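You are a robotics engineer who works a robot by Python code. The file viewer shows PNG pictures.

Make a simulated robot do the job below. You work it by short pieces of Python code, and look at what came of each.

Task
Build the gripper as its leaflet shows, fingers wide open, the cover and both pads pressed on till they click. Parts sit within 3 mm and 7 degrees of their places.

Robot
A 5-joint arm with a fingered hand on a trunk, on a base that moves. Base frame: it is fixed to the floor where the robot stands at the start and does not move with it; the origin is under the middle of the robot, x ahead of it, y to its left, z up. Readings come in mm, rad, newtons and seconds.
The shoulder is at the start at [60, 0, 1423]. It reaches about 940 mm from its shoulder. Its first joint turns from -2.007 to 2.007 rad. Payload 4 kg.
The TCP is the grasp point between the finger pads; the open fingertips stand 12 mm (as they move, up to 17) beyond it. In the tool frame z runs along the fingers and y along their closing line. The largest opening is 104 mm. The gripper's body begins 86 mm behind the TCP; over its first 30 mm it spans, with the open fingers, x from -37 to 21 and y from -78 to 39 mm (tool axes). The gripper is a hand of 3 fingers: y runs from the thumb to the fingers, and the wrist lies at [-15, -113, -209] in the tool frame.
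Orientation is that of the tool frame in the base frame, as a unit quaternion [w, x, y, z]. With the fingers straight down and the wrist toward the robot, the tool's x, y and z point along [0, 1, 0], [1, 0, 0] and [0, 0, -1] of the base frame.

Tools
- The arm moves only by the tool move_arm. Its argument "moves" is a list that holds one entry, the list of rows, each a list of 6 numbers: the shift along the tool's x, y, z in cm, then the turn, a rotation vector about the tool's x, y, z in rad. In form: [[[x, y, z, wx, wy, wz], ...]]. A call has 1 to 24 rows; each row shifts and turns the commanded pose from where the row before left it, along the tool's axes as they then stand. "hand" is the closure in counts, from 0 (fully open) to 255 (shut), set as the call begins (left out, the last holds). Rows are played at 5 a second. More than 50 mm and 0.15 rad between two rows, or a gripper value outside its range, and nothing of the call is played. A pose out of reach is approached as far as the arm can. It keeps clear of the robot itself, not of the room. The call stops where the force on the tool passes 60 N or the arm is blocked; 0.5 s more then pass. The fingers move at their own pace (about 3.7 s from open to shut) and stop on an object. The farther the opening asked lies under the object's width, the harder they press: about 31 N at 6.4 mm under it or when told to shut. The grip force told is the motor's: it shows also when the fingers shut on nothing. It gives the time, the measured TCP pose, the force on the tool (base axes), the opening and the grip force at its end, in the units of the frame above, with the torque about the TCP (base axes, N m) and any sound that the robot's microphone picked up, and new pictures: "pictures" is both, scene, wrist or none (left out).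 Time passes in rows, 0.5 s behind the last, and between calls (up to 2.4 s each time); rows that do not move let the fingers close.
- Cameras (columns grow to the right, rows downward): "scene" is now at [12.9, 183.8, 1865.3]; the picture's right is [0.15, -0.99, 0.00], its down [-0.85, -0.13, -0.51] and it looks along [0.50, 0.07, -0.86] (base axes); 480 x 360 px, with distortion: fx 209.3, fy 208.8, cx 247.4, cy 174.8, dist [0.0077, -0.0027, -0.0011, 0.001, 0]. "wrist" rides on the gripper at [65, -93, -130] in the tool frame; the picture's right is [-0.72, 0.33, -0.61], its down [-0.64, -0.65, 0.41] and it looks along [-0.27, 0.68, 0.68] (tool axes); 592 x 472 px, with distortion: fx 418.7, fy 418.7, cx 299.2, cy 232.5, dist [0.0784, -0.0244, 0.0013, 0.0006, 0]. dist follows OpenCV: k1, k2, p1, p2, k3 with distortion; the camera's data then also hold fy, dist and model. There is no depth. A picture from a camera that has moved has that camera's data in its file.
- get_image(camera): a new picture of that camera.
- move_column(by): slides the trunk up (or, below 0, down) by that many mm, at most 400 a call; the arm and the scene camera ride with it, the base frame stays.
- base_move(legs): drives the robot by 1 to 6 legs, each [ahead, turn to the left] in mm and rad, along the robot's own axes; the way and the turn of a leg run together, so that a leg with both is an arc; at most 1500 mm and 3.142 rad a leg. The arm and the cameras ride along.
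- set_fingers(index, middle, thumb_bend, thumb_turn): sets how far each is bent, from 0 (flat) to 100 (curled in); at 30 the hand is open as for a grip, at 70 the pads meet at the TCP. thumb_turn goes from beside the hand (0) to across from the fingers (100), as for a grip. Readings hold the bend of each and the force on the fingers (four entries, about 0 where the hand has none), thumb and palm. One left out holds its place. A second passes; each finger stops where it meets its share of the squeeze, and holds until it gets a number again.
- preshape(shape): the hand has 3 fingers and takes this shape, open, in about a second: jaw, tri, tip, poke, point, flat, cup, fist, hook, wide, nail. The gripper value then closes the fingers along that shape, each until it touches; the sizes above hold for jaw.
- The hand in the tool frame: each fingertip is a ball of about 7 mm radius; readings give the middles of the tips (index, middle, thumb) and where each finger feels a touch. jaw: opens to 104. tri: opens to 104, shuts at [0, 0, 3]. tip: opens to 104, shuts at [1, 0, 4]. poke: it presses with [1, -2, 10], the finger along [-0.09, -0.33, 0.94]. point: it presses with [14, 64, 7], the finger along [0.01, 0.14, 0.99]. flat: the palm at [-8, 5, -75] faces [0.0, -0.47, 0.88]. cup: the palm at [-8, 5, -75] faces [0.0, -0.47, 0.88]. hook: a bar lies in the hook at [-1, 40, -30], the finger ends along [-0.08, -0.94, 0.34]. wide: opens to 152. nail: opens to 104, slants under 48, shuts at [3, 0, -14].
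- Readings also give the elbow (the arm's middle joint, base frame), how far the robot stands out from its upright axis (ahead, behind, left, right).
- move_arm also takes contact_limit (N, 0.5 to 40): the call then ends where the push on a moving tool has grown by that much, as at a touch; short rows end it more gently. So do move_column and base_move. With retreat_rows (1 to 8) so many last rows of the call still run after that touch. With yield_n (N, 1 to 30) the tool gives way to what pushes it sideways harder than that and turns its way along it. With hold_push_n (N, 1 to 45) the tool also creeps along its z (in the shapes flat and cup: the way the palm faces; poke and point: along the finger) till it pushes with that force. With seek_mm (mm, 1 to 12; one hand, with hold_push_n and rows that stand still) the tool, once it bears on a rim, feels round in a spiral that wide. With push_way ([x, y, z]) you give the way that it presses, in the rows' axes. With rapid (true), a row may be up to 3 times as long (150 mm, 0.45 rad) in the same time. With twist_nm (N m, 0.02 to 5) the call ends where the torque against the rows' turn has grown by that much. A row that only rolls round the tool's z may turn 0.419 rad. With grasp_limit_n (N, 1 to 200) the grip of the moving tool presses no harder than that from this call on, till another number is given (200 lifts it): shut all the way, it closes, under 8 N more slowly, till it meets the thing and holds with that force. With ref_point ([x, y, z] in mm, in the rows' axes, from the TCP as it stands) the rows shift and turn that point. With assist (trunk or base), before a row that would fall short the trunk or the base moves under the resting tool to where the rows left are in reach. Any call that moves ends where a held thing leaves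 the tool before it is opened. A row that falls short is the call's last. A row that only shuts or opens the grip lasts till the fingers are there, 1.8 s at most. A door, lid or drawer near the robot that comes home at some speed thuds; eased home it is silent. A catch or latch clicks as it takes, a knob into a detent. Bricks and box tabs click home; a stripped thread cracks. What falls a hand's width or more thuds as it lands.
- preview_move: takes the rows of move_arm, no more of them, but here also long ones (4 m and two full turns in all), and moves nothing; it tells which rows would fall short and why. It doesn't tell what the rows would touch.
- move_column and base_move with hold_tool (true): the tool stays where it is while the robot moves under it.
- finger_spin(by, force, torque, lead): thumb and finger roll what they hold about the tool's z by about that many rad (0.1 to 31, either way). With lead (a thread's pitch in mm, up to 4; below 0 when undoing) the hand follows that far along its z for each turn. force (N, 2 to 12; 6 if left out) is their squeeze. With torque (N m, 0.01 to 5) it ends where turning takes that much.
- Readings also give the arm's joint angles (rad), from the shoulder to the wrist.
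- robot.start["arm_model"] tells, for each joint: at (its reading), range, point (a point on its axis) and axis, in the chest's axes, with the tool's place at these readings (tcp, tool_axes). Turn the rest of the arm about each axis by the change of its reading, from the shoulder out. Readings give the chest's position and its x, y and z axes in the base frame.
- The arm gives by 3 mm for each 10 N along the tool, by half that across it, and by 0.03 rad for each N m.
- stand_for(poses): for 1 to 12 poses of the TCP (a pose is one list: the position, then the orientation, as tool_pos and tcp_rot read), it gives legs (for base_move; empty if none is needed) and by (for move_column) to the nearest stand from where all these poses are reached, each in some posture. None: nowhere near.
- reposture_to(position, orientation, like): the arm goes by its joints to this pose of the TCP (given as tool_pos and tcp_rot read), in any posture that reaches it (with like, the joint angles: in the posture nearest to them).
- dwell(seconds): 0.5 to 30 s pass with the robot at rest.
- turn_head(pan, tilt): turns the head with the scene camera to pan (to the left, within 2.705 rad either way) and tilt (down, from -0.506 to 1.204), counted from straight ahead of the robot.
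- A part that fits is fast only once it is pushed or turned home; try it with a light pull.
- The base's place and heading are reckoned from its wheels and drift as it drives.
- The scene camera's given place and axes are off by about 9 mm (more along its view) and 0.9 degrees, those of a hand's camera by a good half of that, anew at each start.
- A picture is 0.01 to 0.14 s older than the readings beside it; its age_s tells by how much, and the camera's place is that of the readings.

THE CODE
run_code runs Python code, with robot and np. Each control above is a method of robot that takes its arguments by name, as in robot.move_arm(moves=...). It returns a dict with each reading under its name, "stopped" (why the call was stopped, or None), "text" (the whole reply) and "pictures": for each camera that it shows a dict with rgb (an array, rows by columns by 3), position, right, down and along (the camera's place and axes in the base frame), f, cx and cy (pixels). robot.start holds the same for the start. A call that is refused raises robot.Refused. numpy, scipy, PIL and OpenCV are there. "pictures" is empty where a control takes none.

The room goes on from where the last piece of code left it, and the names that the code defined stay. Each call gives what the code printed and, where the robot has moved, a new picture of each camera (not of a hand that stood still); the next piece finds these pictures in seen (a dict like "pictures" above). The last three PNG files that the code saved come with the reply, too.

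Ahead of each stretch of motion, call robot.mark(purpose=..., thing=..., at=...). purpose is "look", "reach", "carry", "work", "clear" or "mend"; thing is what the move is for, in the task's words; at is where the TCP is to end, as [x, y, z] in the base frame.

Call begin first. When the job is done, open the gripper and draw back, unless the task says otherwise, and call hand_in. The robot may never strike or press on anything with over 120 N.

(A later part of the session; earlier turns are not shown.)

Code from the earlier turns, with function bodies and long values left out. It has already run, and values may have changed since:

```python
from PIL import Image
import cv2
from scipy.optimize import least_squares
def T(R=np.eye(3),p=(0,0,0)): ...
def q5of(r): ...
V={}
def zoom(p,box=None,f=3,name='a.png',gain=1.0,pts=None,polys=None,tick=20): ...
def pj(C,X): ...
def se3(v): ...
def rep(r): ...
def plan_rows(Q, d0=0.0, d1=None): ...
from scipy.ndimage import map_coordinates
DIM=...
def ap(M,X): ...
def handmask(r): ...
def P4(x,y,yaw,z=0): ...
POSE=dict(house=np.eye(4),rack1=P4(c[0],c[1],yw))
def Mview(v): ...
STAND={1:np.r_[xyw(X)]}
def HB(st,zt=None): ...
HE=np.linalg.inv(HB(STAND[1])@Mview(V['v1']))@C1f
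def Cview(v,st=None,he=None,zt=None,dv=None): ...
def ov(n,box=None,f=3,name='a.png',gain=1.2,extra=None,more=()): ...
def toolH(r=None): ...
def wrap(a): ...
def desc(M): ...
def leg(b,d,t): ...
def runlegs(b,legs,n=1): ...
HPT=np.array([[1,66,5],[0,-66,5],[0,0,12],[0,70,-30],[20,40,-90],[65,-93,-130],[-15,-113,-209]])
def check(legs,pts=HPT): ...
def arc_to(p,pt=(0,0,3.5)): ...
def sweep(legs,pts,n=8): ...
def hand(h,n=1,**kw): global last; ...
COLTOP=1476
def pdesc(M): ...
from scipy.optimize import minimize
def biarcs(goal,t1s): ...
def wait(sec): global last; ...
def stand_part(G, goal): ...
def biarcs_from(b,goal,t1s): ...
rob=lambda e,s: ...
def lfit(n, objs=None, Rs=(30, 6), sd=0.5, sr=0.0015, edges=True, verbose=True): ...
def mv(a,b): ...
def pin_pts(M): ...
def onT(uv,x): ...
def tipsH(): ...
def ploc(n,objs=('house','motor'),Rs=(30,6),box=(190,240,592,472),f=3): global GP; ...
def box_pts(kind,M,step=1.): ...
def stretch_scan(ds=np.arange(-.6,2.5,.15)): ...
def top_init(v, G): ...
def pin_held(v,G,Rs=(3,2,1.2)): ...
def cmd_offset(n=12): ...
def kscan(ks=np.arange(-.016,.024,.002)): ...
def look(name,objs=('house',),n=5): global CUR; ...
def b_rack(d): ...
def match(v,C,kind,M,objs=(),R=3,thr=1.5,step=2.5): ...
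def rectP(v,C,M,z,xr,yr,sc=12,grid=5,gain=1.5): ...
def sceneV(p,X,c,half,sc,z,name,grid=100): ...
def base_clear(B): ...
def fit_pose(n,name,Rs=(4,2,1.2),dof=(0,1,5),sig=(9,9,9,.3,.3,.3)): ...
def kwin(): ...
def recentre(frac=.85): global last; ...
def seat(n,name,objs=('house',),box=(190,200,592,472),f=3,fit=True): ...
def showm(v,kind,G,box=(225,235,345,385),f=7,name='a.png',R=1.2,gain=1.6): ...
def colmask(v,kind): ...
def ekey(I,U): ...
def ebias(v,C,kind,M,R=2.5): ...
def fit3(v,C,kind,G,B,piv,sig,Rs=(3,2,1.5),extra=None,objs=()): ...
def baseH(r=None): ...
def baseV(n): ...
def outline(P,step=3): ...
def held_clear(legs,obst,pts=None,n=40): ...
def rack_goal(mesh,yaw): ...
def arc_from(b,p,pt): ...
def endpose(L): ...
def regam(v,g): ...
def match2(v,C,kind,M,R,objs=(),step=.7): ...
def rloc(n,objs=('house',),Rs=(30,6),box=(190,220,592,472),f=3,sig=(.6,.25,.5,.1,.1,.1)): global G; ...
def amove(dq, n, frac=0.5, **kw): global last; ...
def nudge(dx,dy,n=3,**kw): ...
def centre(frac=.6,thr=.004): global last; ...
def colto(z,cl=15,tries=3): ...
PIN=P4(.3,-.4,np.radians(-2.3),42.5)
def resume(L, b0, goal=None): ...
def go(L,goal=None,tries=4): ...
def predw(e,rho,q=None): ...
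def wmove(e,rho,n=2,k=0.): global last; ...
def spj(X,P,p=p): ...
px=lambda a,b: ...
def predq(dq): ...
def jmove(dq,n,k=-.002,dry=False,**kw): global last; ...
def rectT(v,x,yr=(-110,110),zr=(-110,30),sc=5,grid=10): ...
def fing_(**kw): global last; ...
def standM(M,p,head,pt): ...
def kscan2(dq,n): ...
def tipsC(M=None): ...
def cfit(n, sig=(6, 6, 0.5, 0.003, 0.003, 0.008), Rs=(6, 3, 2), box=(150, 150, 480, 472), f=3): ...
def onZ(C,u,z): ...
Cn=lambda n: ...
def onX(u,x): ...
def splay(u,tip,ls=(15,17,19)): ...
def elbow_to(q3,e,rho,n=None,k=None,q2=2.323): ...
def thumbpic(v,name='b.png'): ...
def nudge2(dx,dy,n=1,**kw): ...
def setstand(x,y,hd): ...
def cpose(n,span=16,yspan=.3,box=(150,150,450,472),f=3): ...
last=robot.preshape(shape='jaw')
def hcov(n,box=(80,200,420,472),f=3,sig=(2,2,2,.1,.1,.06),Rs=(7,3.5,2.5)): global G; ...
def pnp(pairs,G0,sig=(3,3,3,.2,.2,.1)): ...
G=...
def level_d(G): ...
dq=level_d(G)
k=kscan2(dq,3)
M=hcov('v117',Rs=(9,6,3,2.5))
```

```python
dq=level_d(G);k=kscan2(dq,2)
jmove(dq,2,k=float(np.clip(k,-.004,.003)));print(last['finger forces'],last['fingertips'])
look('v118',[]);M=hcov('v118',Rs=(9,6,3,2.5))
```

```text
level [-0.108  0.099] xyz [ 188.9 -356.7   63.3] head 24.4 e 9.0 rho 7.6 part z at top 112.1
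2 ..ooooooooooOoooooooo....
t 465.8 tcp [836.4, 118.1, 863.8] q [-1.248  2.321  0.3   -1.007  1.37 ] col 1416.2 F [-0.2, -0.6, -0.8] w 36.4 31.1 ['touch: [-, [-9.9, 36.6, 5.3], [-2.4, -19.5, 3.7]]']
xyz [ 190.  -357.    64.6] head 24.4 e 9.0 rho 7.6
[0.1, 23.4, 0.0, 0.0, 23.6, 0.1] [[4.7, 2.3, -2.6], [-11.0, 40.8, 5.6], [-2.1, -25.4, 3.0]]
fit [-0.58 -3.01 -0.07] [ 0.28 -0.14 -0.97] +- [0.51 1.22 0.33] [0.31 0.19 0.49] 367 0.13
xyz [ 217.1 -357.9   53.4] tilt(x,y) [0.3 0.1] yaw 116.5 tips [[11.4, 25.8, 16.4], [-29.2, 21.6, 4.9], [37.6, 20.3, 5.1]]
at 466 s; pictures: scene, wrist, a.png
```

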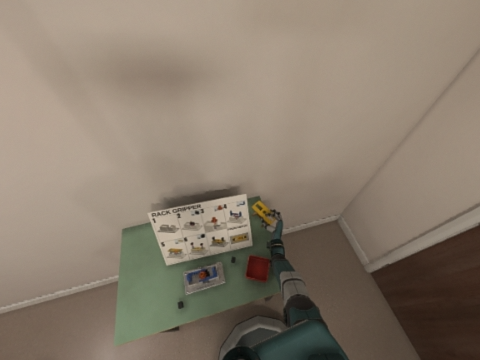

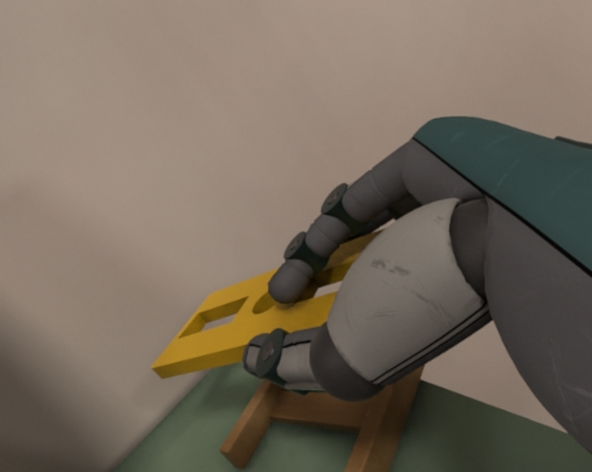

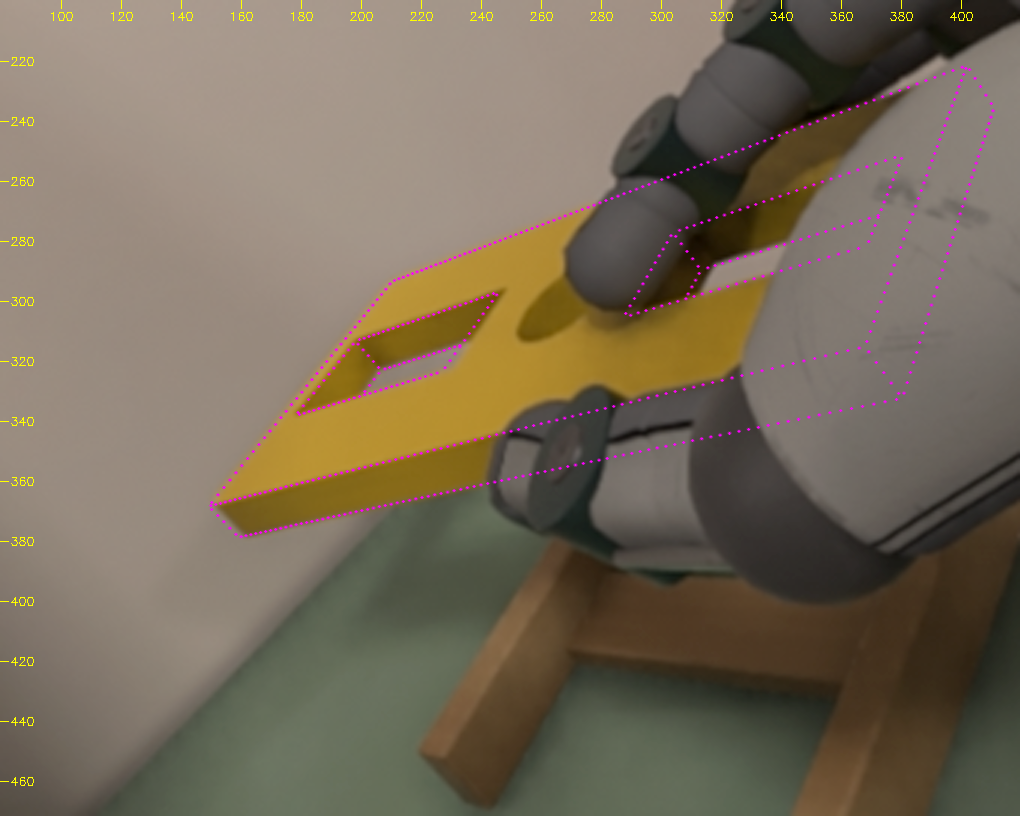

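```python
C=Cview(V['v118']);a=onZ(C,(224,451),12.65);b_=onZ(C,(268,383),12.65);c_=onZ(C,(353,470),12.65);dd=(b_-a)/np.linalg.norm(b_-a);print(a,b_,c_,'yaw',np.degrees(np.arctan2(dd[1],dd[0]))+90,'centre',a+dd*34+np.array([dd[1],-dd[0]])*39.5)
colto(COLTOP,None);print(last['finger forces'],last['fingertips'])
look('v119',[]);M=hcov('v119',Rs=(6,3,2.5),box=(130,210,410,400),f=4)
```

```text
[ 236.658 -301.338] [ 247.945 -338.957] [ 161.958 -329.938] yaw 16.70148305481628 centre [ 208.595 -345.255]
q2 2.321 win (np.float64(-0.008), np.float64(0.048))
t 466.0 tcp [836.2, 118.1, 864.1] q [-1.248  2.323  0.298 -1.007  1.37 ] col 1416.2 F [-0.5, -0.5, -0.7] w 36.4 30.8 ['touch: [-, [-10.1, 37.2, 5.2], [-2.0, -20.9, 2.6]]']
t 466.6 tcp [836.3, 118.2, 864.0] q [-1.248  2.323  0.298 -1.005  1.37 ] col 1416.2 F [0.2, 0.9, -0.7] w 36.4 30.4 ['touch: [-, [-10.5, 36.5, 5.2], [-2.4, -20.2, 2.8]]', "stopped: the arm was blocked (arm near the robot's body); the commanded pose is now the measured one"]
q2 2.323 win (np.float64(0.0), np.float64(0.048))
t 467.1 tcp [836.6, 118.4, 863.8] q [-1.248  2.327  0.29  -1.     1.37 ] col 1416.2 F [-0.2, 0.5, -0.3] w 36.5 31.5 ['touch: [-, [-10.1, 37.1, 4.2], [0.2, -20.2, 2.8]]']
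t 467.9 tcp [836.2, 118.7, 866.2] q [-1.25   2.332  0.278 -0.993  1.37 ] col 1418.4 F [0.5, -0.3, -0.5] w 36.5 30.6 ['touch: [-, [-9.2, 37.5, 4.4], [-0.1, -20.6, 2.5]]', "stopped: the arm was blocked (arm near the robot's body); the commanded pose is now the measured one"]
q2 2.332 win (np.float64(-0.012), np.float64(0.048))
t 468.4 tcp [835.5, 118.9, 867.8] q [-1.25   2.334  0.276 -0.993  1.37 ] col 1418.1 F [-0.1, -0.1, 0.1] w 36.5 31.1 ['touch: [-, [-9.6, 36.6, 4.8], [-0.1, -19.7, 3.6]]']
t 469.3 tcp [835.8, 120.5, 870.6] q [-1.25   2.335  0.272 -0.991  1.37 ] col 1421.1 F [-0.1, -0.2, -0.3] w 36.5 31.2 ['touch: [-, [-9.7, 36.6, 3.9], [-1.0, -20.1, 2.8]]', "stopped: the arm was blocked (arm near the robot's body); the commanded pose is now the measured one"]
[0.0, 23.0, 0.0, 0.0, 22.9, 0.1] [[4.7, 2.3, -2.6], [-11.0, 40.8, 5.6], [0.5, -24.9, 2.7]]
fit [ 0.19 -1.08  0.44] [ 0.77 -1.15 -0.7 ] +- [0.55 1.27 0.35] [0.32 0.18 0.52] 360 0.13
xyz [ 219.1 -354.3   57.5] tilt(x,y) [ 1.6 -0.7] yaw 115.9 tips [[11.3, 27.2, 15.6], [-29.4, 22.4, 5.0], [37.3, 21.8, 6.6]]
at 469 s; pictures: scene, wrist, a.png
```

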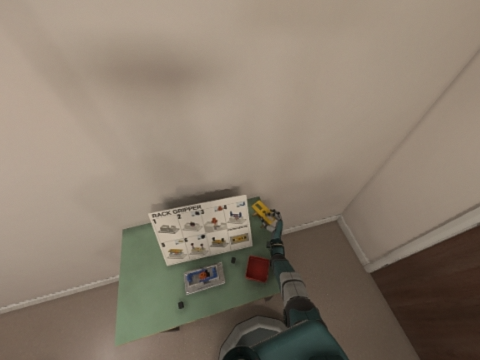

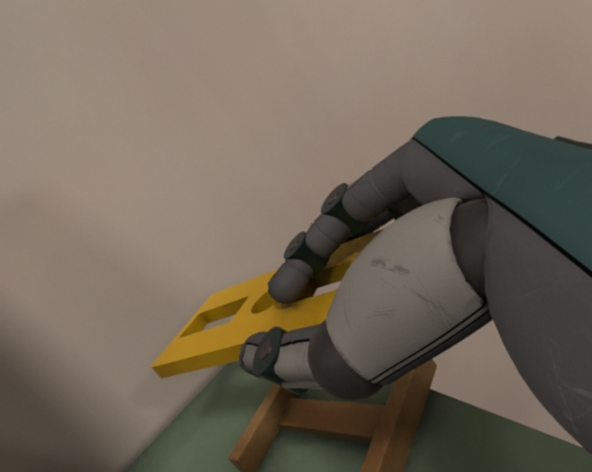

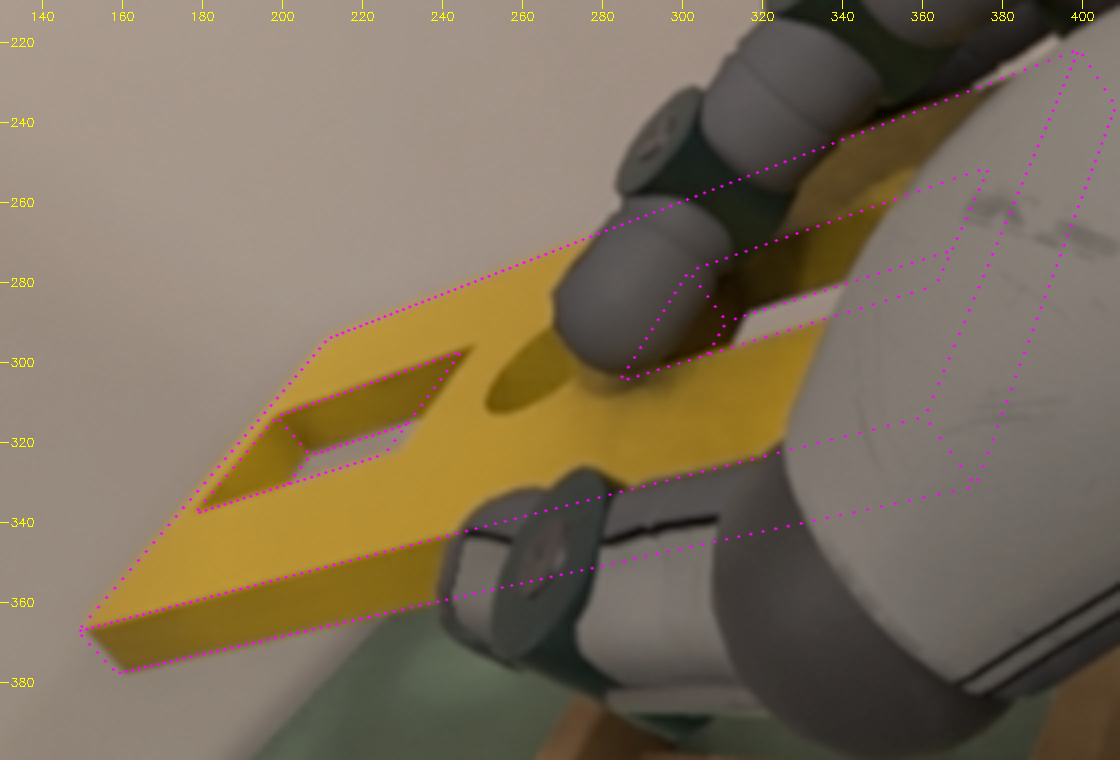

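```python
def cover_curves(D,step=1.5):
    w,l,t,sw,s0,s1,r=D;z0=-.35;z1=z0+t;S=[]
    def seg(a,b,n): u=np.linspace(.09,.91,n)[:,None];S.append((np.array(a)*(1-u)+np.array(b)*u,np.tile((np.array(b)-a)/np.linalg.norm(np.array(b,float)-a),(n,1))))
    for z in (z1,z0):
        for s_ in (1,-1):
            seg([s_*w,-l,z],[s_*w,l,z],60);seg([-w,s_*l,z],[w,s_*l,z],26)
            for y in (s0,s1): seg([-sw,s_*y,z],[sw,s_*y,z],12)
            for x in (sw,-sw): seg([x,s_*s0,z],[x,s_*s1,z],22)
        a=np.linspace(0,2*np.pi,44,endpoint=False);S.append((np.c_[r*np.cos(a),r*np.sin(a),0*a+z],np.c_[-np.sin(a),np.cos(a),0*a]))
    return np.vstack([s[0] for s in S]),np.vstack([s[1] for s in S])
def cover_in(P,D):
    w,l,t,sw,s0,s1,r=D;x,y,z=abs(P[...,0]),abs(P[...,1]),P[...,2]+.35;e=.03
    return (x<w-e)&(y<l-e)&(z>e)&(z<t-e)&~((x<sw+e)&(y>s0-e)&(y<s1+e))&(np.hypot(x,y)>r+e)
def cover_match(v,C,M,D,R,mask):
    P,Tn=cover_curves(D);c=ap(np.linalg.inv(M),C[:3,3])[0];d=c-P;d/=np.linalg.norm(d,axis=1)[:,None]
    ok=~cover_in(P[:,None]+d[:,None]*np.arange(.3,30,.3)[None,:,None],D).any(1)
    u=pj(C,ap(M,P));t=pj(C,ap(M,P+.1*Tn))-u;t/=np.linalg.norm(t,axis=1)[:,None];N=np.c_[t[:,1],-t[:,0]]
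    ok&=(u>8).all(1)&(u<[583,463]).all(1);ui=np.clip(u.round().astype(int),0,[591,471]);ok&=mask[ui[:,1],ui[:,0]]==0
    dd=u[:,None]-u[None,ok];ok&=~((abs((dd*N[:,None]).sum(2))>1.2)&(abs((dd*N[:,None]).sum(2))<4.5)&(abs((dd*t[:,None]).sum(2))<1.6)).any(1)
    if 'lin' not in v: v['lin']=(v['w']['rgb']/255.)**GAM
    s=np.arange(-R-3,R+3.01,.25);I=[];U=[];W=[]
    for i in np.where(ok)[0]:
        q=u[i]+s[:,None]*N[i];pr=np.stack([map_coordinates(v['lin'][...,k],[q[:,1],q[:,0]],order=1) for k in range(3)],1)
        g=np.linalg.norm(pr[6:]-pr[:-6],axis=1)[9:-9];j=g.argmax()+12
        if j in(12,len(s)-13): continue
        a=pr[j-10:j-7].mean(0);b=pr[j+8:j+11].mean(0);con=np.linalg.norm(b**(1/GAM)-a**(1/GAM))*255;yel=[(x[0]/max(x[2],1e-4))**(1/GAM)>1.7 for x in (a,b)]
        if con<18 or not any(yel): continue
        al=(pr[j-9:j+10]-a)@(b-a)/((b-a)@(b-a));e=s[j+9]-np.trapezoid(al,dx=.25);I.append(i);U.append(u[i]+e*N[i]);W.append(min(1,con/40))
    I=np.array(I);return I,np.array(U),N[I],np.array(W)
def cover_res(m,C,M,D): return ((pj(C,ap(M,cover_curves(D)[0][m[0]]))-m[1])*m[2]).sum(1)*m[3]
CV={'v96':None,'v99':None,'v103':None,'v107':None,'v91':None,'v109':None}
PW={'v96':P4(207.3,-324.8,np.radians(94.36),13),'v91':P4(208.2,-324.5,np.radians(94.5),13),'v99':P4(202.1,-310.1,np.radians(84.2),13),'v103':P4(205.5,-309.9,np.radians(86.9),13),'v107':P4(205.8,-349.9,np.radians(115.9),12.6),'v109':P4(205.8,-349.9,np.radians(115.9),13)}
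for GAM in (1.,2.2):
    DC=np.array([29,67.6,7.86,9.65,20.4,62.1,9.4]);PM=dict(PW)
    for n in PM: V[n].pop('lin',0)
    for R in (3,1.5):
        mm={n:cover_match(V[n],Cview(V[n]),PM[n],DC,R,cv2.dilate(handmask(V[n]['r']),np.ones((9,9),np.uint8))) for n in PM}
        fD=lambda x:np.concatenate([rob(cover_res(mm[n],Cview(V[n]),PM[n]@se3(x[7+6*i:13+6*i]),x[:7]),.25) for i,n in enumerate(PM)]+[[(x[1]-67.54)*50]])
        o=least_squares(fD,np.r_[DC,np.zeros(6*len(PM))],x_scale='jac');DC=o.x[:7];PM={n:PM[n]@se3(o.x[7+6*i:13+6*i]) for i,n in enumerate(PM)}
    print(GAM,DC,o.cost,[(len(mm[n][0]),np.std(cover_res(mm[n],Cview(V[n]),PM[n],DC)).round(2)) for n in PM])
    for n in PM: print('  ',n,pdesc(PM[n]))
```

```text
1.0 [28.851 67.54   7.782  9.61  20.059 62.397  9.427] 198.1656386419666 [(389, np.float64(0.19)), (325, np.float64(0.18)), (251, np.float64(0.12)), (228, np.float64(0.1)), (324, np.float64(0.12)), (240, np.float64(0.15))]
   v96 xyz [ 206.9 -325.7   13.3] tilt(x,y) [ 0.2 -0.1] yaw 94.5
   v91 xyz [ 207.4 -325.1   13.5] tilt(x,y) [0. 0.] yaw 94.5
   v99 xyz [ 201.4 -310.2   13.5] tilt(x,y) [0.1 0.1] yaw 84.2
   v103 xyz [ 204.2 -310.1   13.7] tilt(x,y) [ 0.3 -0.1] yaw 87.1
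   v107 xyz [ 204.2 -350.1   13.6] tilt(x,y) [-0.1 -0.1] yaw 115.9
   v109 xyz [ 205.  -349.6   13.7] tilt(x,y) [0.2 0.2] yaw 115.7
2.2 [28.769 67.54   7.797  9.775 19.857 62.555  9.598] 160.37943808373325 [(390, np.float64(0.17)), (326, np.float64(0.16)), (253, np.float64(0.12)), (230, np.float64(0.11)), (325, np.float64(0.1)), (228, np.float64(0.14))]
   v96 xyz [ 207.  -325.4   13.2] tilt(x,y) [ 0.2 -0. ] yaw 94.6
   v91 xyz [ 208.2 -324.5   13.1] tilt(x,y) [0.1 0. ] yaw 94.5
   v99 xyz [ 202.  -310.1   13.1] tilt(x,y) [ 0.1 -0.1] yaw 84.3
   v103 xyz [ 204.4 -310.1   13.6] tilt(x,y) [ 0.4 -0. ] yaw 87.1
   v107 xyz [ 204.2 -350.1   13.5] tilt(x,y) [0.  0.1] yaw 115.9
   v109 xyz [ 204.9 -349.6   13.8] tilt(x,y) [0.3 0.3] yaw 115.7
at 469 s; pictures: none, as the robot has not moved
```

```python
DIM['cover']=np.r_[DC[:6],-.35]
HM=np.zeros((472,592),np.uint8)
cv2.fillPoly(HM,[np.array([(264,290),(272,266),(290,235),(400,150),(335,250),(326,272),(314,284),(298,305),(280,307)]),np.array([(234,365),(240,335),(262,322),(290,326),(320,316),(332,280),(355,246),(390,220),(592,100),(592,472),(260,390)])],1)
def hcov2(n,mask=HM,Rs=(5,3,1.5),show=True,box=(130,210,410,400),f=4):
    global G
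    v=V[n];piv=np.array([0,18,3.6])
    for R in Rs:
        m=cover_match(v,HE,G,DC,R,mask);Mx=lambda x:G@T(p=piv)@se3(x)@T(p=-piv)
        o=least_squares(lambda x:np.r_[rob(cover_res(m,HE,Mx(x),DC),.25)*.6,x/np.array([2,2,2,.1,.1,.1])],np.zeros(6),x_scale='jac');G=Mx(o.x)
    s=np.sqrt(np.diag(np.linalg.inv(o.jac.T@o.jac)));M=HB(STAND[v['st']])@Mview(v)@se3(v['dv'])@G
    print(n,len(m[0]),np.median(abs(cover_res(m,HE,G,DC))).round(2),'+-',s[:3].round(2),np.degrees(s[3:]).round(2),pdesc(M),'tips',ap(np.linalg.inv(G),np.array(v['r']['fingertips'])).round(1).tolist())
    if show:
        im=zoom(v['w'],box,f,None,1.2)
        for u in m[1]: cv2.circle(im,tuple(int(a) for a in ((u-box[:2]+.5)*f-.5).round()),1,(255,0,255),-1)
        Image.fromarray(im).save('a.png')
    return M
for n in ['v116','v117','v118','v119']: M=hcov2(n)
g=stand_part(G,(0,0,np.pi));print(g,base_clear(g[None]),baseH(),desc(P4(*g)@np.linalg.inv(P4(*baseH()))@toolH()))
```

```text
v116 195 0.08 +- [0.42 0.43 0.23] [0.09 0.1  0.18] xyz [ 206.8 -357.9   22.1] tilt(x,y) [7.7 1.9] yaw 117.7 tips [[10.8, 21.0, 15.2], [-30.8, 17.1, 3.5], [35.1, 14.2, 4.4]]
v117 199 0.08 +- [0.38 0.39 0.23] [0.09 0.1  0.17] xyz [ 206.4 -357.6   21.8] tilt(x,y) [7.4 4.2] yaw 118.2 tips [[10.1, 20.0, 15.7], [-31.2, 16.5, 3.6], [35.6, 14.0, 4.1]]
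v118 201 0.08 +- [0.38 0.4  0.23] [0.09 0.1  0.16] xyz [ 210.9 -358.2   55.1] tilt(x,y) [-0.1 -0.4] yaw 117.5 tips [[9.3, 19.8, 14.8], [-31.4, 16.4, 3.5], [35.4, 14.0, 3.4]]
v119 198 0.08 +- [0.41 0.44 0.23] [0.09 0.1  0.17] xyz [ 211.4 -354.7   59.6] tilt(x,y) [ 1.3 -1.3] yaw 117.0 tips [[8.7, 19.8, 13.8], [-32.2, 15.8, 3.5], [34.5, 14.0, 4.5]]
[-468.555 -527.768   -0.384] [81.756] [-471.598 -176.892   -1.483] xyz [ -9.8 -17.8  68.5] head 87.5 e 9.1 rho 7.5
at 469 s; pictures: a.png
```

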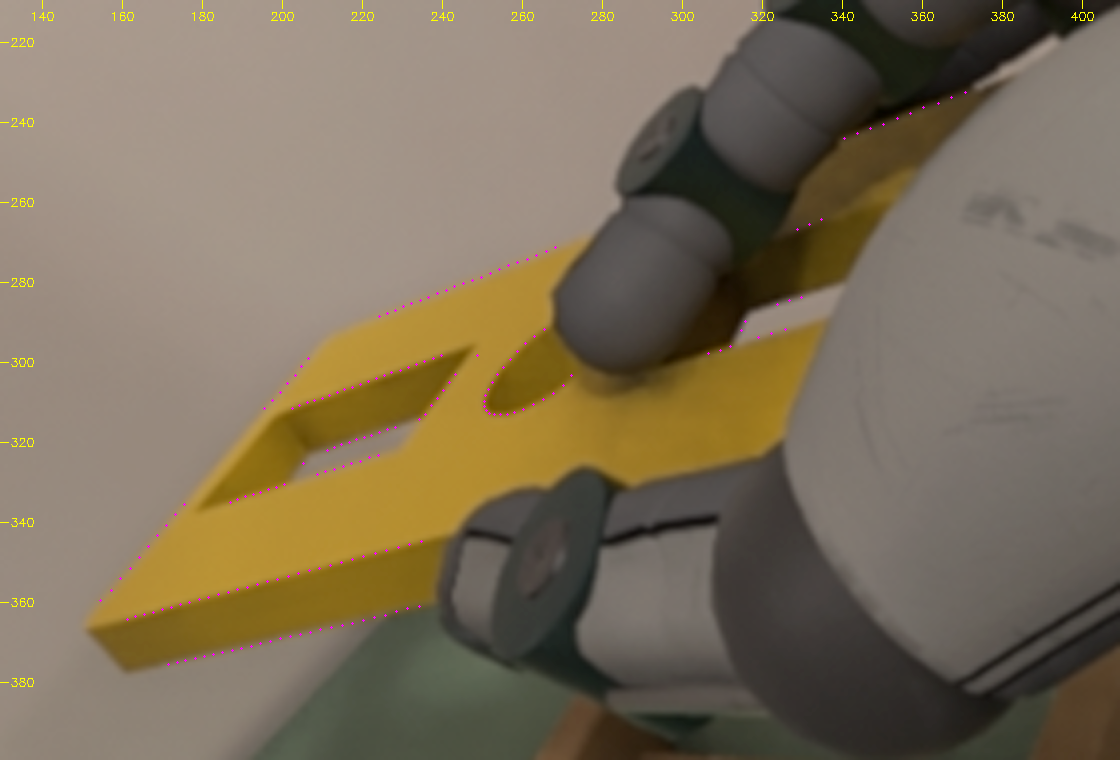

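```python
def centre(frac=.5,thr=.006):
    # no motion unless the commanded pose has drifted to the edge of what the robot accepts
    global last
    w=kwin()
    if w is None: return
    q=q5of(last);k=w[0]+frac*(min(w[1],w[0]+.016)-w[0])
    if abs(k)>thr: last=robot.move_arm(moves=[plan_rows([q+np.array([0,k,-k*1.96,k*.96,0])])],pictures='none');rep(last)
dq=[.003,0,.02,-.02,0];k=kscan2(dq,1);jmove(dq,1,k=-.004)
colto(COLTOP,None);print(desc(toolH()),last['finger forces'])
CO=np.array([[x,y,0] for x in(-29,29) for y in(-68,-20,20,68)],float)
g=stand_part(G,(0,0,np.pi));Bi=np.linalg.inv(P4(*baseH()))
for d,t in [(-200,-.25),(-250,-.3),(-160,-.25),(-160,-.15)]:
    w=leg(g,d,t);print('WP',d,t,w.round(2),pdesc(P4(*w)@Bi@toolH()@G))
    for L in biarcs(w,np.arange(-1.4,.9,.2)):
        if abs(L[:,0]).sum()<900: print('   ',L.round(2).tolist(),np.round(check(L,np.r_[HPT,ap(G,CO)])),sweep(L,ap(G,[0,0,0]),1)[1,0,:2].round())
```

```text
1 ooooooooooooOoooooooooooo
t 469.9 tcp [834.8, 121.2, 869.9] q [-1.25   2.335  0.271 -0.99   1.37 ] col 1421.3 F [-0.8, 0.1, -0.3] w 36.5 30.9 ['touch: [-, [-9.8, 36.8, 4.2], [-1.4, -19.6, 1.8]]', "stopped in row 1: the arm was blocked (arm near the robot's body); the commanded pose is now the measured one"]
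xyz [ 190.1 -356.1   69.5] head 24.5 e 9.1 rho 7.6
q2 2.335 win (np.float64(-0.012), np.float64(0.048))
t 470.7 tcp [836.4, 119.9, 871.7] q [-1.25   2.334  0.278 -0.993  1.37 ] col 1421.8 F [-0.3, -0.6, -1.9] w 36.5 31.3 ['touch: [-, [-9.1, 37.0, 4.3], [-0.7, -19.4, 2.4]]', "stopped: the arm was blocked (arm near the robot's body); the commanded pose is now the measured one"]
q2 2.334 win (np.float64(-0.012), np.float64(0.048))
t 471.5 tcp [836.3, 120.0, 872.5] q [-1.25   2.332  0.279 -0.995  1.37 ] col 1423.9 F [0.6, 0.5, -0.6] w 36.5 31.0 ['touch: [-, [-10.3, 37.3, 3.8], [-0.3, -20.4, 2.9]]', "stopped: the arm was blocked (arm near the robot's body); the commanded pose is now the measured one"]
q2 2.332 win (np.float64(-0.012), np.float64(0.048))
t 472.3 tcp [836.6, 120.1, 873.9] q [-1.25   2.33   0.283 -0.997  1.37 ] col 1425.1 F [0.2, 0.2, -0.2] w 36.5 30.9 ['touch: [-, [-10.4, 37.3, 4.3], [-1.4, -20.3, 2.6]]', "stopped: the arm was blocked (arm near the robot's body); the commanded pose is now the measured one"]
xyz [ 190.  -354.3   72.5] head 24.5 e 9.1 rho 7.6 [0.1, 23.5, 0.0, 0.0, 23.4, 0.1]
WP -200 -0.25 [-642.58 -430.39   -0.63] xyz [-58.3 -35.1  63.5] tilt(x,y) [1.8 0.1] yaw 165.7
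    [[316.64, -1.4], [18.53, 2.25]] [30. 25.] [ -699. -1119.]
    [[380.3, -1.2], [-70.86, 2.05]] [26. 22.] [ -566. -1190.]
    [[438.85, -1.0], [-153.41, 1.85]] [22. 20.] [ -422. -1233.]
    [[492.52, -0.8], [-229.67, 1.65]] [18. 19.] [ -271. -1247.]
    [[541.48, -0.6], [-300.1, 1.45]] [13. 19.] [ -122. -1231.]
WP -250 -0.3 [-682.79 -400.84   -0.68] xyz [-79.5 -35.3  63.5] tilt(x,y) [ 1.8 -0. ] yaw 162.8
    [[442.75, -1.4], [-138.78, 2.2]] [27. 30.] [ -766. -1214.]
    [[502.49, -1.2], [-225.59, 2.0]] [24. 30.] [ -622. -1290.]
    [[556.46, -1.0], [-304.84, 1.8]] [21. 30.] [ -467. -1337.]
WP -160 -0.25 [-607.74 -449.81   -0.63] xyz [-23.4 -54.6  63.5] tilt(x,y) [1.8 0.1] yaw 165.7
    [[216.82, -1.4], [138.59, 2.25]] [34.  6.] [ -646. -1044.]
    [[286.4, -1.2], [45.24, 2.05]] [29.  3.] [ -523. -1113.]
    [[351.27, -1.0], [-41.8, 1.85]] [25.  1.] [ -388. -1156.]
    [[411.64, -0.8], [-123.03, 1.65]] [20.  0.] [ -247. -1172.]
    [[467.65, -0.6], [-198.87, 1.45]] [16.  0.] [ -106. -1160.]
    [[519.45, -0.4], [-269.66, 1.25]] [11.  0.] [   29. -1120.]
WP -160 -0.15 [-611.68 -456.76   -0.53] xyz [-69.8  -5.2  63.5] tilt(x,y) [1.8 0.3] yaw 171.4
    [[237.06, -1.4], [129.72, 2.35]] [33. 26.] [ -657. -1059.]
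    [[299.35, -1.2], [41.46, 2.15]] [29. 25.] [ -529. -1124.]
    [[357.14, -1.0], [-40.47, 1.95]] [25. 18.] [ -390. -1162.]
    [[410.61, -0.8], [-116.62, 1.75]] [20.  0.] [ -247. -1171.]
    [[459.93, -0.6], [-187.43, 1.55]] [16.  0.] [ -105. -1152.]
    [[505.22, -0.4], [-253.25, 1.35]] [11.  0.] [   31. -1106.]
    [[546.54, -0.2], [-314.39, 1.15]] [5. 0.] [  155. -1033.]
at 472 s; pictures: scene, wrist
```

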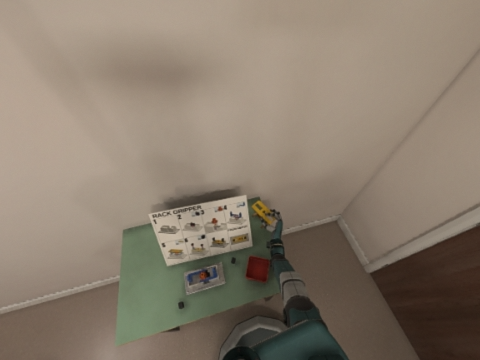

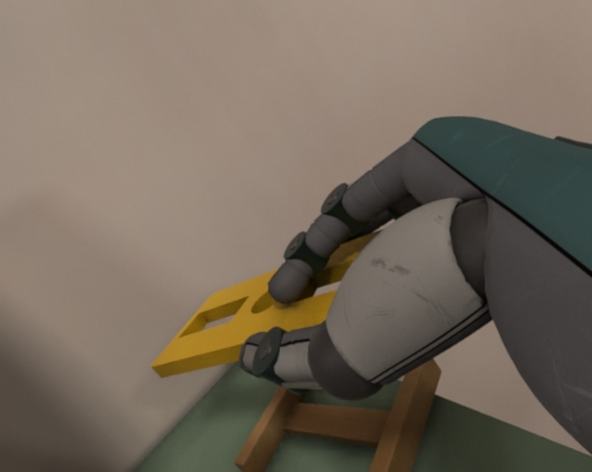

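```python
dq=[.006,0,.015,-.015,0];k=kscan2(dq,1);jmove(dq,1,k=-.003)
if q5of(last)[0]>-1.249: colto(COLTOP,None,tries=2)
print(desc(toolH()),last['finger forces'])
```

```text
1 ooooooooooooOoooooooooooo
t 473.1 tcp [834.9, 119.3, 872.8] q [-1.25   2.332  0.284 -0.998  1.37 ] col 1425.1 F [0.4, 0.6, -0.3] w 36.2 30.4 ['touch: [-, [-10.2, 36.2, 4.1], [-0.3, -20.2, 2.8]]', "stopped in row 1: the arm was blocked (arm near the robot's body); the commanded pose is now the measured one"]
xyz [ 189.3 -355.3   71.2] head 24.5 e 9.2 rho 7.5
xyz [ 189.3 -355.3   71.2] head 24.5 e 9.2 rho 7.5 [0.1, 24.3, 0.1, 0.0, 24.3, 0.1]
at 473 s; pictures: scene, wrist
```

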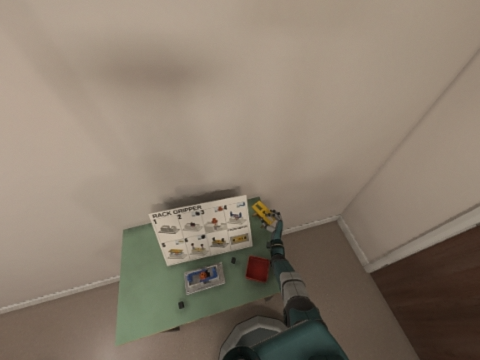

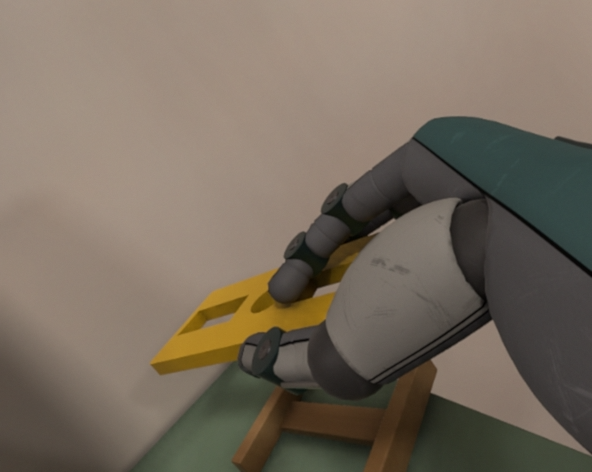

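```python
jmove([.006,0,0,0,0],1,k=0.)
```

```text
t 473.8 tcp [835.6, 115.8, 872.7] q [-1.243  2.316  0.312 -1.011  1.37 ] col 1425.0 F [0.7, 0.2, -0.4] w 36.2 31.4 ['touch: [-, [-9.6, 36.0, 3.9], [-1.5, -21.3, 2.8]]']
xyz [ 189.1 -360.3   72.4] head 24.1 e 9.1 rho 7.5
at 474 s; pictures: scene, wrist
```

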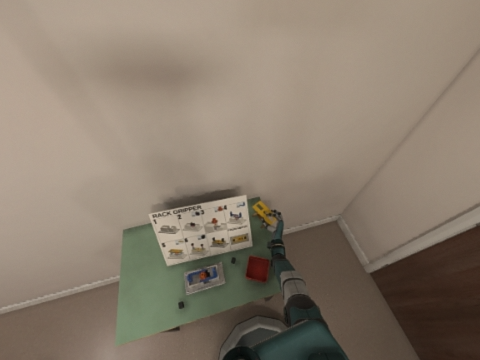

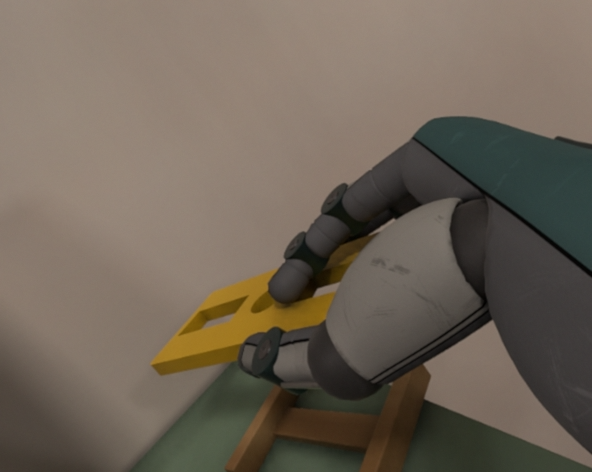

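```python
colto(COLTOP,None,tries=2);print(desc(toolH()),pdesc(toolH()@G))
def plan_carry(goal,pts,track,n=3,minl=40,minb=25,starts=10,wb=.4,extra=None):
    b=baseH();M=np.linalg.inv(P4(*b))@toolH();PL=ap(M,pts);PK=ap(M,track);rg=np.random.default_rng(0);best=[];lg=lambda x:x.reshape(-1,2)*[300,.6]
    def place(B,P):
        c,s_=np.cos(B[:,2:3]),np.sin(B[:,2:3]);return np.stack([B[:,0:1]+c*P[:,0]-s_*P[:,1],B[:,1:2]+s_*P[:,0]+c*P[:,1],0*c+P[:,2]],-1)
    def lc(P):
        dx=(88.8+.58*P[...,2]+.046*P[...,1]-P[...,0])*.866;dy=np.maximum(P[...,1]-165,-263-P[...,1]);return np.where((dx>0)|(dy>0),np.hypot(np.maximum(dx,0),np.maximum(dy,0)),np.maximum(dx,dy))
    def ineq(x):
        B=runlegs(b,lg(x),14)[1:];Pp=place(B,PL);return np.r_[base_clear(B)-minb,lc(Pp).min(1)-minl,325-Pp[...,0].max(1)-15,extra(Pp) if extra else []]/300
    eq=lambda x:(lambda e:np.r_[(e[:2]-goal[:2])/300,wrap(e[2]-goal[2])])(runlegs(b,lg(x))[-1])
    cost=lambda x:(np.sqrt((np.diff(place(runlegs(b,lg(x),6),PK)[:,0],axis=0)**2).sum(1)+.01).sum()+wb*np.sqrt(lg(x)[:,0]**2+1).sum())/300
    for k in range(starts):
        o=minimize(cost,rg.normal(size=2*n)*.8,constraints=[dict(type='eq',fun=eq),dict(type='ineq',fun=ineq)],method='SLSQP',options=dict(maxiter=80))
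        if abs(eq(o.x)).max()<2e-3 and ineq(o.x).min()>-.01: best.append((o.fun,o.x))
    best.sort(key=lambda t:t[0])
    for c,x in best[:2]: print(round(c*300),lg(x).round(3).tolist(),'via',place(runlegs(b,lg(x),2),PK)[:,0,:2].round().tolist())
    return lg(best[0][1])
g=stand_part(G,(0,0,np.pi));CPTS=np.r_[HPT,ap(G,CO)]
for n in (2,3): L=plan_carry(g,CPTS,ap(G,[0,0,0]),n,minl=45,starts=6)
```

```text
q2 2.316 win (np.float64(-0.008), np.float64(0.018))
t 474.6 tcp [835.9, 115.4, 875.8] q [-1.243  2.327  0.293 -1.002  1.37 ] col 1428.8 F [-0.3, -0.2, -1.1] w 36.2 30.8 ['touch: [-, [-9.9, 36.6, 3.4], [-0.9, -21.5, 3.3]]', "stopped: the arm was blocked (arm near the robot's body); the commanded pose is now the measured one"]
q2 2.327 win (np.float64(-0.006), np.float64(0.048))
t 475.7 tcp [834.3, 115.1, 884.5] q [-1.243  2.337  0.274 -0.991  1.37 ] col 1437.2 F [-0.2, -0.3, 0.0] w 36.2 30.8 ['touch: [-, [-9.9, 36.3, 3.8], [0.5, -20.9, 2.7]]', "stopped: the arm was blocked (arm near the robot's body); the commanded pose is now the measured one"]
xyz [ 188.3 -360.    83.4] head 24.1 e 9.2 rho 7.5 xyz [ 208.6 -360.8   74.4] tilt(x,y) [ 1.4 -1.4] yaw 116.6
Traceback (most recent call last):
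  File "code322", line 19, in <module>
    for n in (2,3): L=plan_carry(g,CPTS,ap(G,[0,0,0]),n,minl=45,starts=6)
                      ~~~~~~~~~~^^^^^^^^^^^^^^^^^^^^^^^^^^^^^^^^^^^^^^^^^
  File "code322", line 17, in plan_carry
    return lg(best[0][1])
              ~~~~^^^
IndexError: list index out of range
at 476 s; pictures: scene, wrist
```

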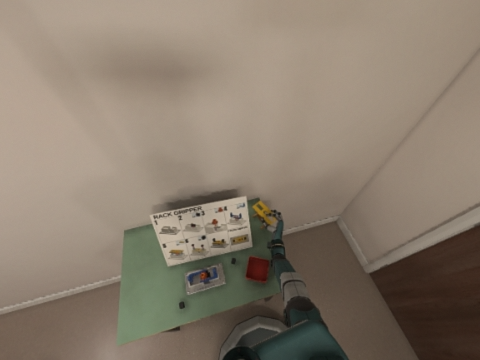

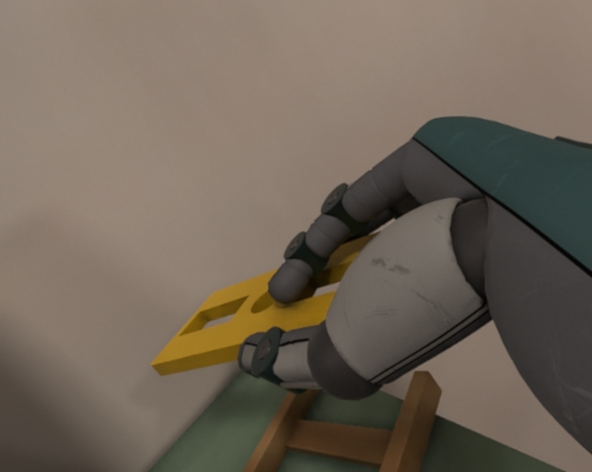

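```python
colto(COLTOP,15,tries=2);print(desc(toolH()),pdesc(toolH()@G))
```

```text
q2 2.337 win (np.float64(-0.024), np.float64(0.004))
t 476.2 tcp [834.1, 114.9, 884.5] q [-1.243  2.328  0.291 -1.004  1.37 ] col 1435.8 F [1.0, 0.4, -1.5] w 36.2 31.4 ['touch: [-, [-9.8, 35.4, 4.3], [-1.1, -21.1, 3.4]]']
t 479.2 tcp [835.6, 114.1, 925.4] q [-1.243  2.32   0.305 -1.007  1.37 ] col 1476.9 F [-0.5, 0.1, -0.5] w 36.2 31.1 ['touch: [-, [-10.1, 36.2, 4.4], [0.3, -21.0, 3.2]]']
xyz [ 188.1 -360.1  123.9] head 24.1 e 9.2 rho 7.5 xyz [ 208.3 -360.9  114.9] tilt(x,y) [ 1.3 -1.3] yaw 116.6
at 479 s; pictures: scene, wrist
```

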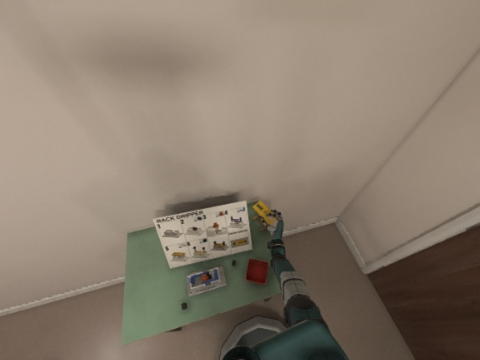

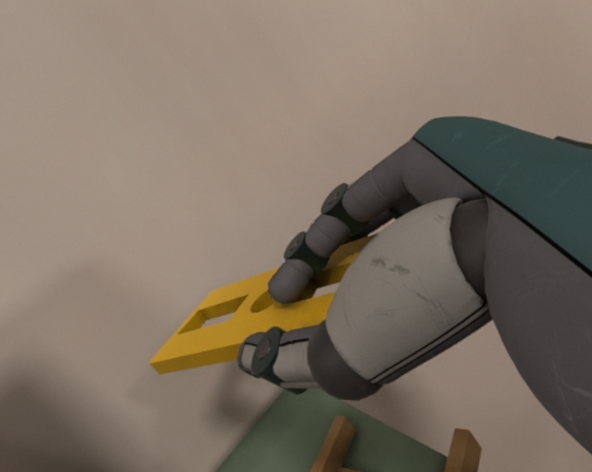

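```python
look('v120',[]);M=hcov2('v120',show=False);g=stand_part(G,(0,0,np.pi));CPTS=np.r_[HPT,ap(G,CO)];print(g)
for n in (3,4):
    try: L=plan_carry(g,CPTS,ap(G,[0,0,0]),n,minl=40,starts=6)
    except Exception as ex: print(ex)
```

```text
v120 197 0.1 +- [0.39 0.42 0.23] [0.09 0.1  0.17] xyz [ 208.  -360.7  115.5] tilt(x,y) [ 0.4 -2.1] yaw 115.7 tips [[8.1, 19.5, 13.5], [-32.2, 17.0, 3.0], [34.0, 14.2, 4.1]]
[-459.475 -534.51    -0.361]
list index out of range
list index out of range
at 479 s; pictures: none, as the robot has not moved
```

```python
Bi=np.linalg.inv(P4(*baseH()))
def lcl(P):
    dx=(88.8+.58*P[...,2]+.046*P[...,1]-P[...,0])*.866;dy=np.maximum(P[...,1]-165,-263-P[...,1]);return np.where((dx>0)|(dy>0),np.hypot(np.maximum(dx,0),np.maximum(dy,0)),np.maximum(dx,dy))
for M in (toolH(),P4(*g)@Bi@toolH()): Pp=ap(M,CPTS);print(lcl(Pp).round(),Pp[:,0].max())
for n in (3,4):
    try: L=plan_carry(g,CPTS,ap(G,[0,0,0]),n,minl=28,starts=6)
    except Exception as ex: print(ex)
```

```text
[155.  35.  92. 172. 168. 139. 187.  94. 115. 132. 153.  42.  63.  80. 101.] 281.8544212356485
[ 94. 198. 145.  93. 134. 270. 244. 112. 110. 108. 106. 164. 161. 160. 158.] 58.73891815858582
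list index out of range
list index out of range
at 479 s; pictures: none, as the robot has not moved
```

```python
def place(B,P):
    c,s_=np.cos(B[:,2:3]),np.sin(B[:,2:3]);return np.stack([B[:,0:1]+c*P[:,0]-s_*P[:,1],B[:,1:2]+s_*P[:,0]+c*P[:,1],0*c+P[:,2]],-1)
def route3(goal,pts,track,minl=30,minb=20,N=6000,wb=.4,extra=None,sc=(300,.7,.9)):
    b=baseH();M=np.linalg.inv(P4(*b))@toolH();PL=ap(M,pts);PK=ap(M,track);rg=np.random.default_rng(0);sc=np.array(sc)
    def ev(x):
        L=np.r_[[x[:2]],next(biarcs_from(leg(b,*x[:2]),goal,[x[2]]))];B=runlegs(b,L,12);Pp=place(B[1:],PL)
        sl=min(base_clear(B[1:]).min()-minb,lcl(Pp).min()-minl,315-Pp[...,0].max(),extra(Pp) if extra else 9)
        return np.linalg.norm(np.diff(place(B,PK)[:,0],axis=0),axis=1).sum()+wb*abs(L[:,0]).sum()+60*max(0,-sl),L,sl
    X=rg.normal(size=(N//2,3))*sc;c=np.array([ev(x)[0] for x in X]);out=[]
    for i in np.argsort(c)[:4]: o=minimize(lambda y:ev(y*sc)[0],X[i]/sc,method='Nelder-Mead',options=dict(maxfev=400));out.append(ev(o.x*sc))
    out.sort(key=lambda t:t[0])
    for c,L,sl in out[:2]: print(round(c),L.round(3).tolist(),'slack %.0f'%sl,'via',place(runlegs(b,L,2),PK)[:,0,:2].round().tolist())
    return out[0][1]
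L=route3(g,CPTS,ap(G,[0,0,0]),minl=35)
```

```text
2458 [[-370.345, -0.572], [-3.107, -0.895], [966.881, 2.59]] slack -3 via [[208.0, -361.0], [139.0, -361.0], [73.0, -342.0], [-199.0, -495.0], [-510.0, -515.0], [-60.0, -450.0], [-0.0, 0.0]]
2483 [[-365.777, -0.563], [-7.74, -0.908], [966.089, 2.593]] slack -3 via [[208.0, -361.0], [140.0, -361.0], [75.0, -342.0], [-198.0, -496.0], [-511.0, -516.0], [-60.0, -451.0], [0.0, 0.0]]
at 479 s; pictures: none, as the robot has not moved
```

```python
LL_=L.copy();LL_[1,0]=0;LL_[2]*=.70;print(pdesc(endpose(LL_)),lcl(sweep(LL_,CPTS,10)).min(1).round())
go(LL_);print(last['finger forces'])
v=look('v121',['house']);lfit('v121',Rs=(80,6));M=hcov2('v121',show=False)
```

```text
xyz [  33.4 -284.6  115.5] tilt(x,y) [ 1.1 -1.8] yaw 135.5 [ 35.  35.  34.  32.  33.  35.  38.  43.  49.  55.  59. 107. 157. 209. 260. 311. 360. 409. 457. 503. 549. 514. 475. 432. 387. 327. 264. 198. 134.
  85.  36.]
q2 2.32 win (np.float64(0.004), np.float64(0.048))
t 479.5 tcp [835.6, 114.1, 925.2] q [-1.243  2.32   0.305 -1.007  1.37 ] col 1476.8 F [-0.1, -0.8, -0.5] w 36.2 30.3 ['touch: [-, [-10.0, 36.8, 5.0], [0.3, -21.0, 3.7]]']
t 488.5 tcp [683.8, 92.8, 923.9] q [-1.243  2.309  0.328 -1.018  1.37 ] col 1475.6 F [0.3, 0.0, 0.1] w 36.2 30.8 ['touch: [-, [-10.0, 35.6, 3.0], [-0.2, -20.5, 3.5]]', 'cut short: leg 3']
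  base want [-668.866 -343.701   -1.138] odom [-639.877 -358.522   -1.144] xyz [  43.1 -310.1  122.2] head 43.5 e 9.2 rho 7.5
[0.0, 24.2, 0.0, 0.0, 24.3, 0.0]
v121 leaf 40 0.05 [] dv [ 0.6  0.1 -0.1] xyz [  16.5 -295.7  122.8] head 43.3 e 9.2 rho 7.5 shift [-26.6  14.4  -3.2]
v121 187 0.09 +- [0.39 0.42 0.22] [0.09 0.11 0.18] xyz [  36.  -289.7  114. ] tilt(x,y) [ 1.5 -1.4] yaw 135.1 tips [[8.5, 19.9, 13.8], [-31.8, 17.5, 3.3], [34.4, 14.6, 4.4]]
at 488 s; pictures: scene, wrist
```

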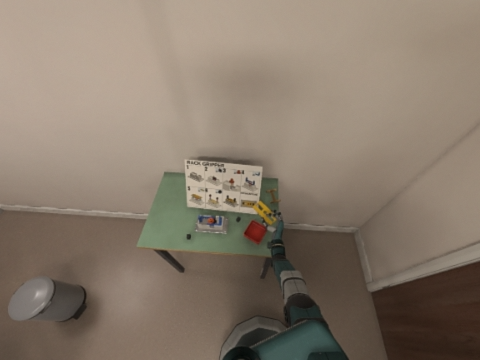

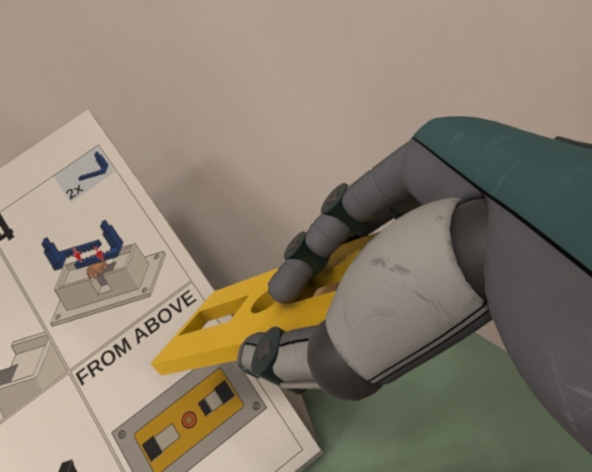

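```python
def best_biarc(goal,pts,track,wb=.4,minl=28):
    dt=wrap(goal[2]-baseH()[2]);best=[]
    for L in biarcs(goal,np.linspace(-.5*abs(dt)-.05,1.5*abs(dt)+.05,61)*np.sign(dt)):
        S=sweep(L,track,8)[:,0];cl=lcl(sweep(L,pts,8)).min();best.append((np.linalg.norm(np.diff(S,axis=0),axis=1).sum()+wb*abs(L[:,0]).sum()+30*max(0,minl-cl),L,cl,S[8]))
    c,L,cl,m=min(best,key=lambda t:t[0]);print(L.round(3).tolist(),'leaf %.0f'%cl,'via',m.round(),'base %.0f'%check(L)[0]);return L
def shorten(L,t):
    L=np.array(L,float)
    while t>=abs(L[-1,1]) and len(L)>1: t-=abs(L[-1,1]);L=L[:-1]
    L[-1]*=1-t/abs(L[-1,1]);return L
g=stand_part(G,(0,0,np.pi));L=best_biarc(g,CPTS,ap(G,[0,0,0]));L=shorten(L,.2);print(L,pdesc(endpose(L)))
go(L)
v=look('v122',['house']);lfit('v122',Rs=(60,6));M=hcov2('v122',show=False)
```

```text
[[221.108, 0.615], [67.723, 0.17]] leaf 31 via [ 22. -56. 113.] base 77
[[210.211   0.584]] xyz [ 26.5 -67.1 113.4] tilt(x,y) [ 2.1 -0.3] yaw 168.5
q2 2.309 win (np.float64(0.0), np.float64(0.034))
t 488.9 tcp [684.1, 92.3, 923.9] q [-1.243  2.309  0.326 -1.018  1.37 ] col 1475.6 F [-0.2, -0.1, -0.2] w 36.2 30.6 ['touch: [-, [-10.2, 36.1, 3.8], [-0.8, -20.7, 2.7]]']
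t 491.4 tcp [596.0, 274.5, 924.4] q [-1.243  2.313  0.319 -1.014  1.37 ] col 1477.2 F [1.0, 0.1, -1.4] w 36.1 31.1 ['touch: [-, [-10.1, 37.2, 3.6], [-0.9, -21.1, 2.6]]']
  base want [-530.775 -498.636   -0.564] odom [-531.788 -496.58    -0.588] xyz [ 23.  -94.4 124.3] head 75.4 e 9.2 rho 7.5
v122 leaf 82 0.05 [('house', 126, 0.38)] dv [-1.  -0.1  0.2] xyz [ 15.  -88.6 123.3] head 76.3 e 9.2 rho 7.5 shift [-8.   5.8 15.9]
v122 194 0.11 +- [0.38 0.42 0.23] [0.09 0.1  0.17] xyz [ 27.9 -73.3 114.4] tilt(x,y) [1.  0.2] yaw 168.0 tips [[8.0, 19.6, 14.0], [-31.5, 16.7, 4.0], [33.6, 13.7, 3.7]]
at 491 s; pictures: scene, wrist
```

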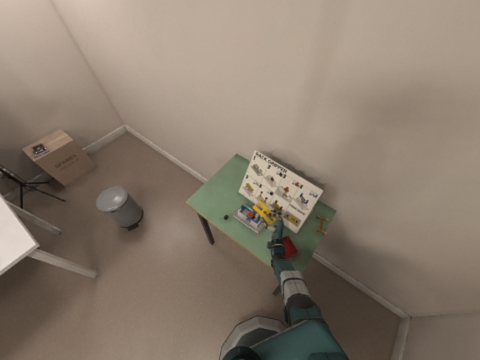

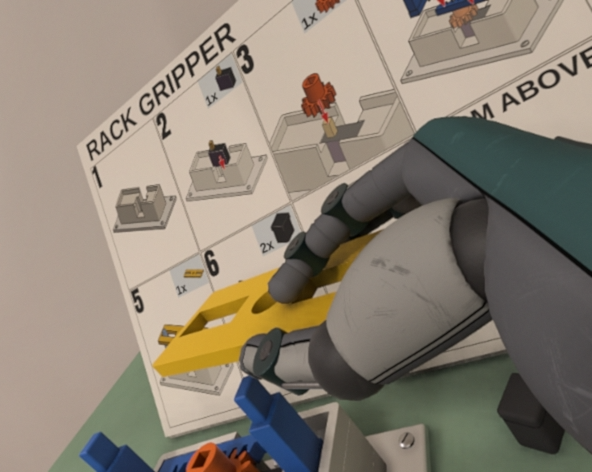

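```python
POSE['rack1']=P4(.5,-55,0,42.4);POSE['rack2']=P4(.5,55.3,np.pi,42.4);v['objs']=['house','rack1','rack2']
for k in ['rack1','rack2']: fit_pose('v122',k,(4,2,1.2),dof=(0,1),sig=(2,2,.5,.1,.1,.02))
ov('v122',(60,350,440,472),3,'b.png',extra=pin_pts(PIN))
g=stand_part(G,(.3,0,np.pi));L=best_biarc(g,CPTS,ap(G,[0,0,0]));L1_=arc_to([.3,0],ap(G,[0,0,0])[0]);print(pdesc(endpose(L1_)))
```

```text
rack1 xyz [  1.7 -53.5  42.4] tilt(x,y) [0. 0.] yaw 0.0 86 0.25
rack2 xyz [ 1.  57.  42.4] tilt(x,y) [0. 0.] yaw 180.0 104 0.19
[[0.423, 0.062], [80.867, 0.148]] leaf 71 via [  1. -40. 115.] base 77
arc [89.329  0.222] final head 89.03474445417908
xyz [  0.3  -0.  115.4] tilt(x,y) [0.8 0.4] yaw -179.3
at 491 s; pictures: b.png
```

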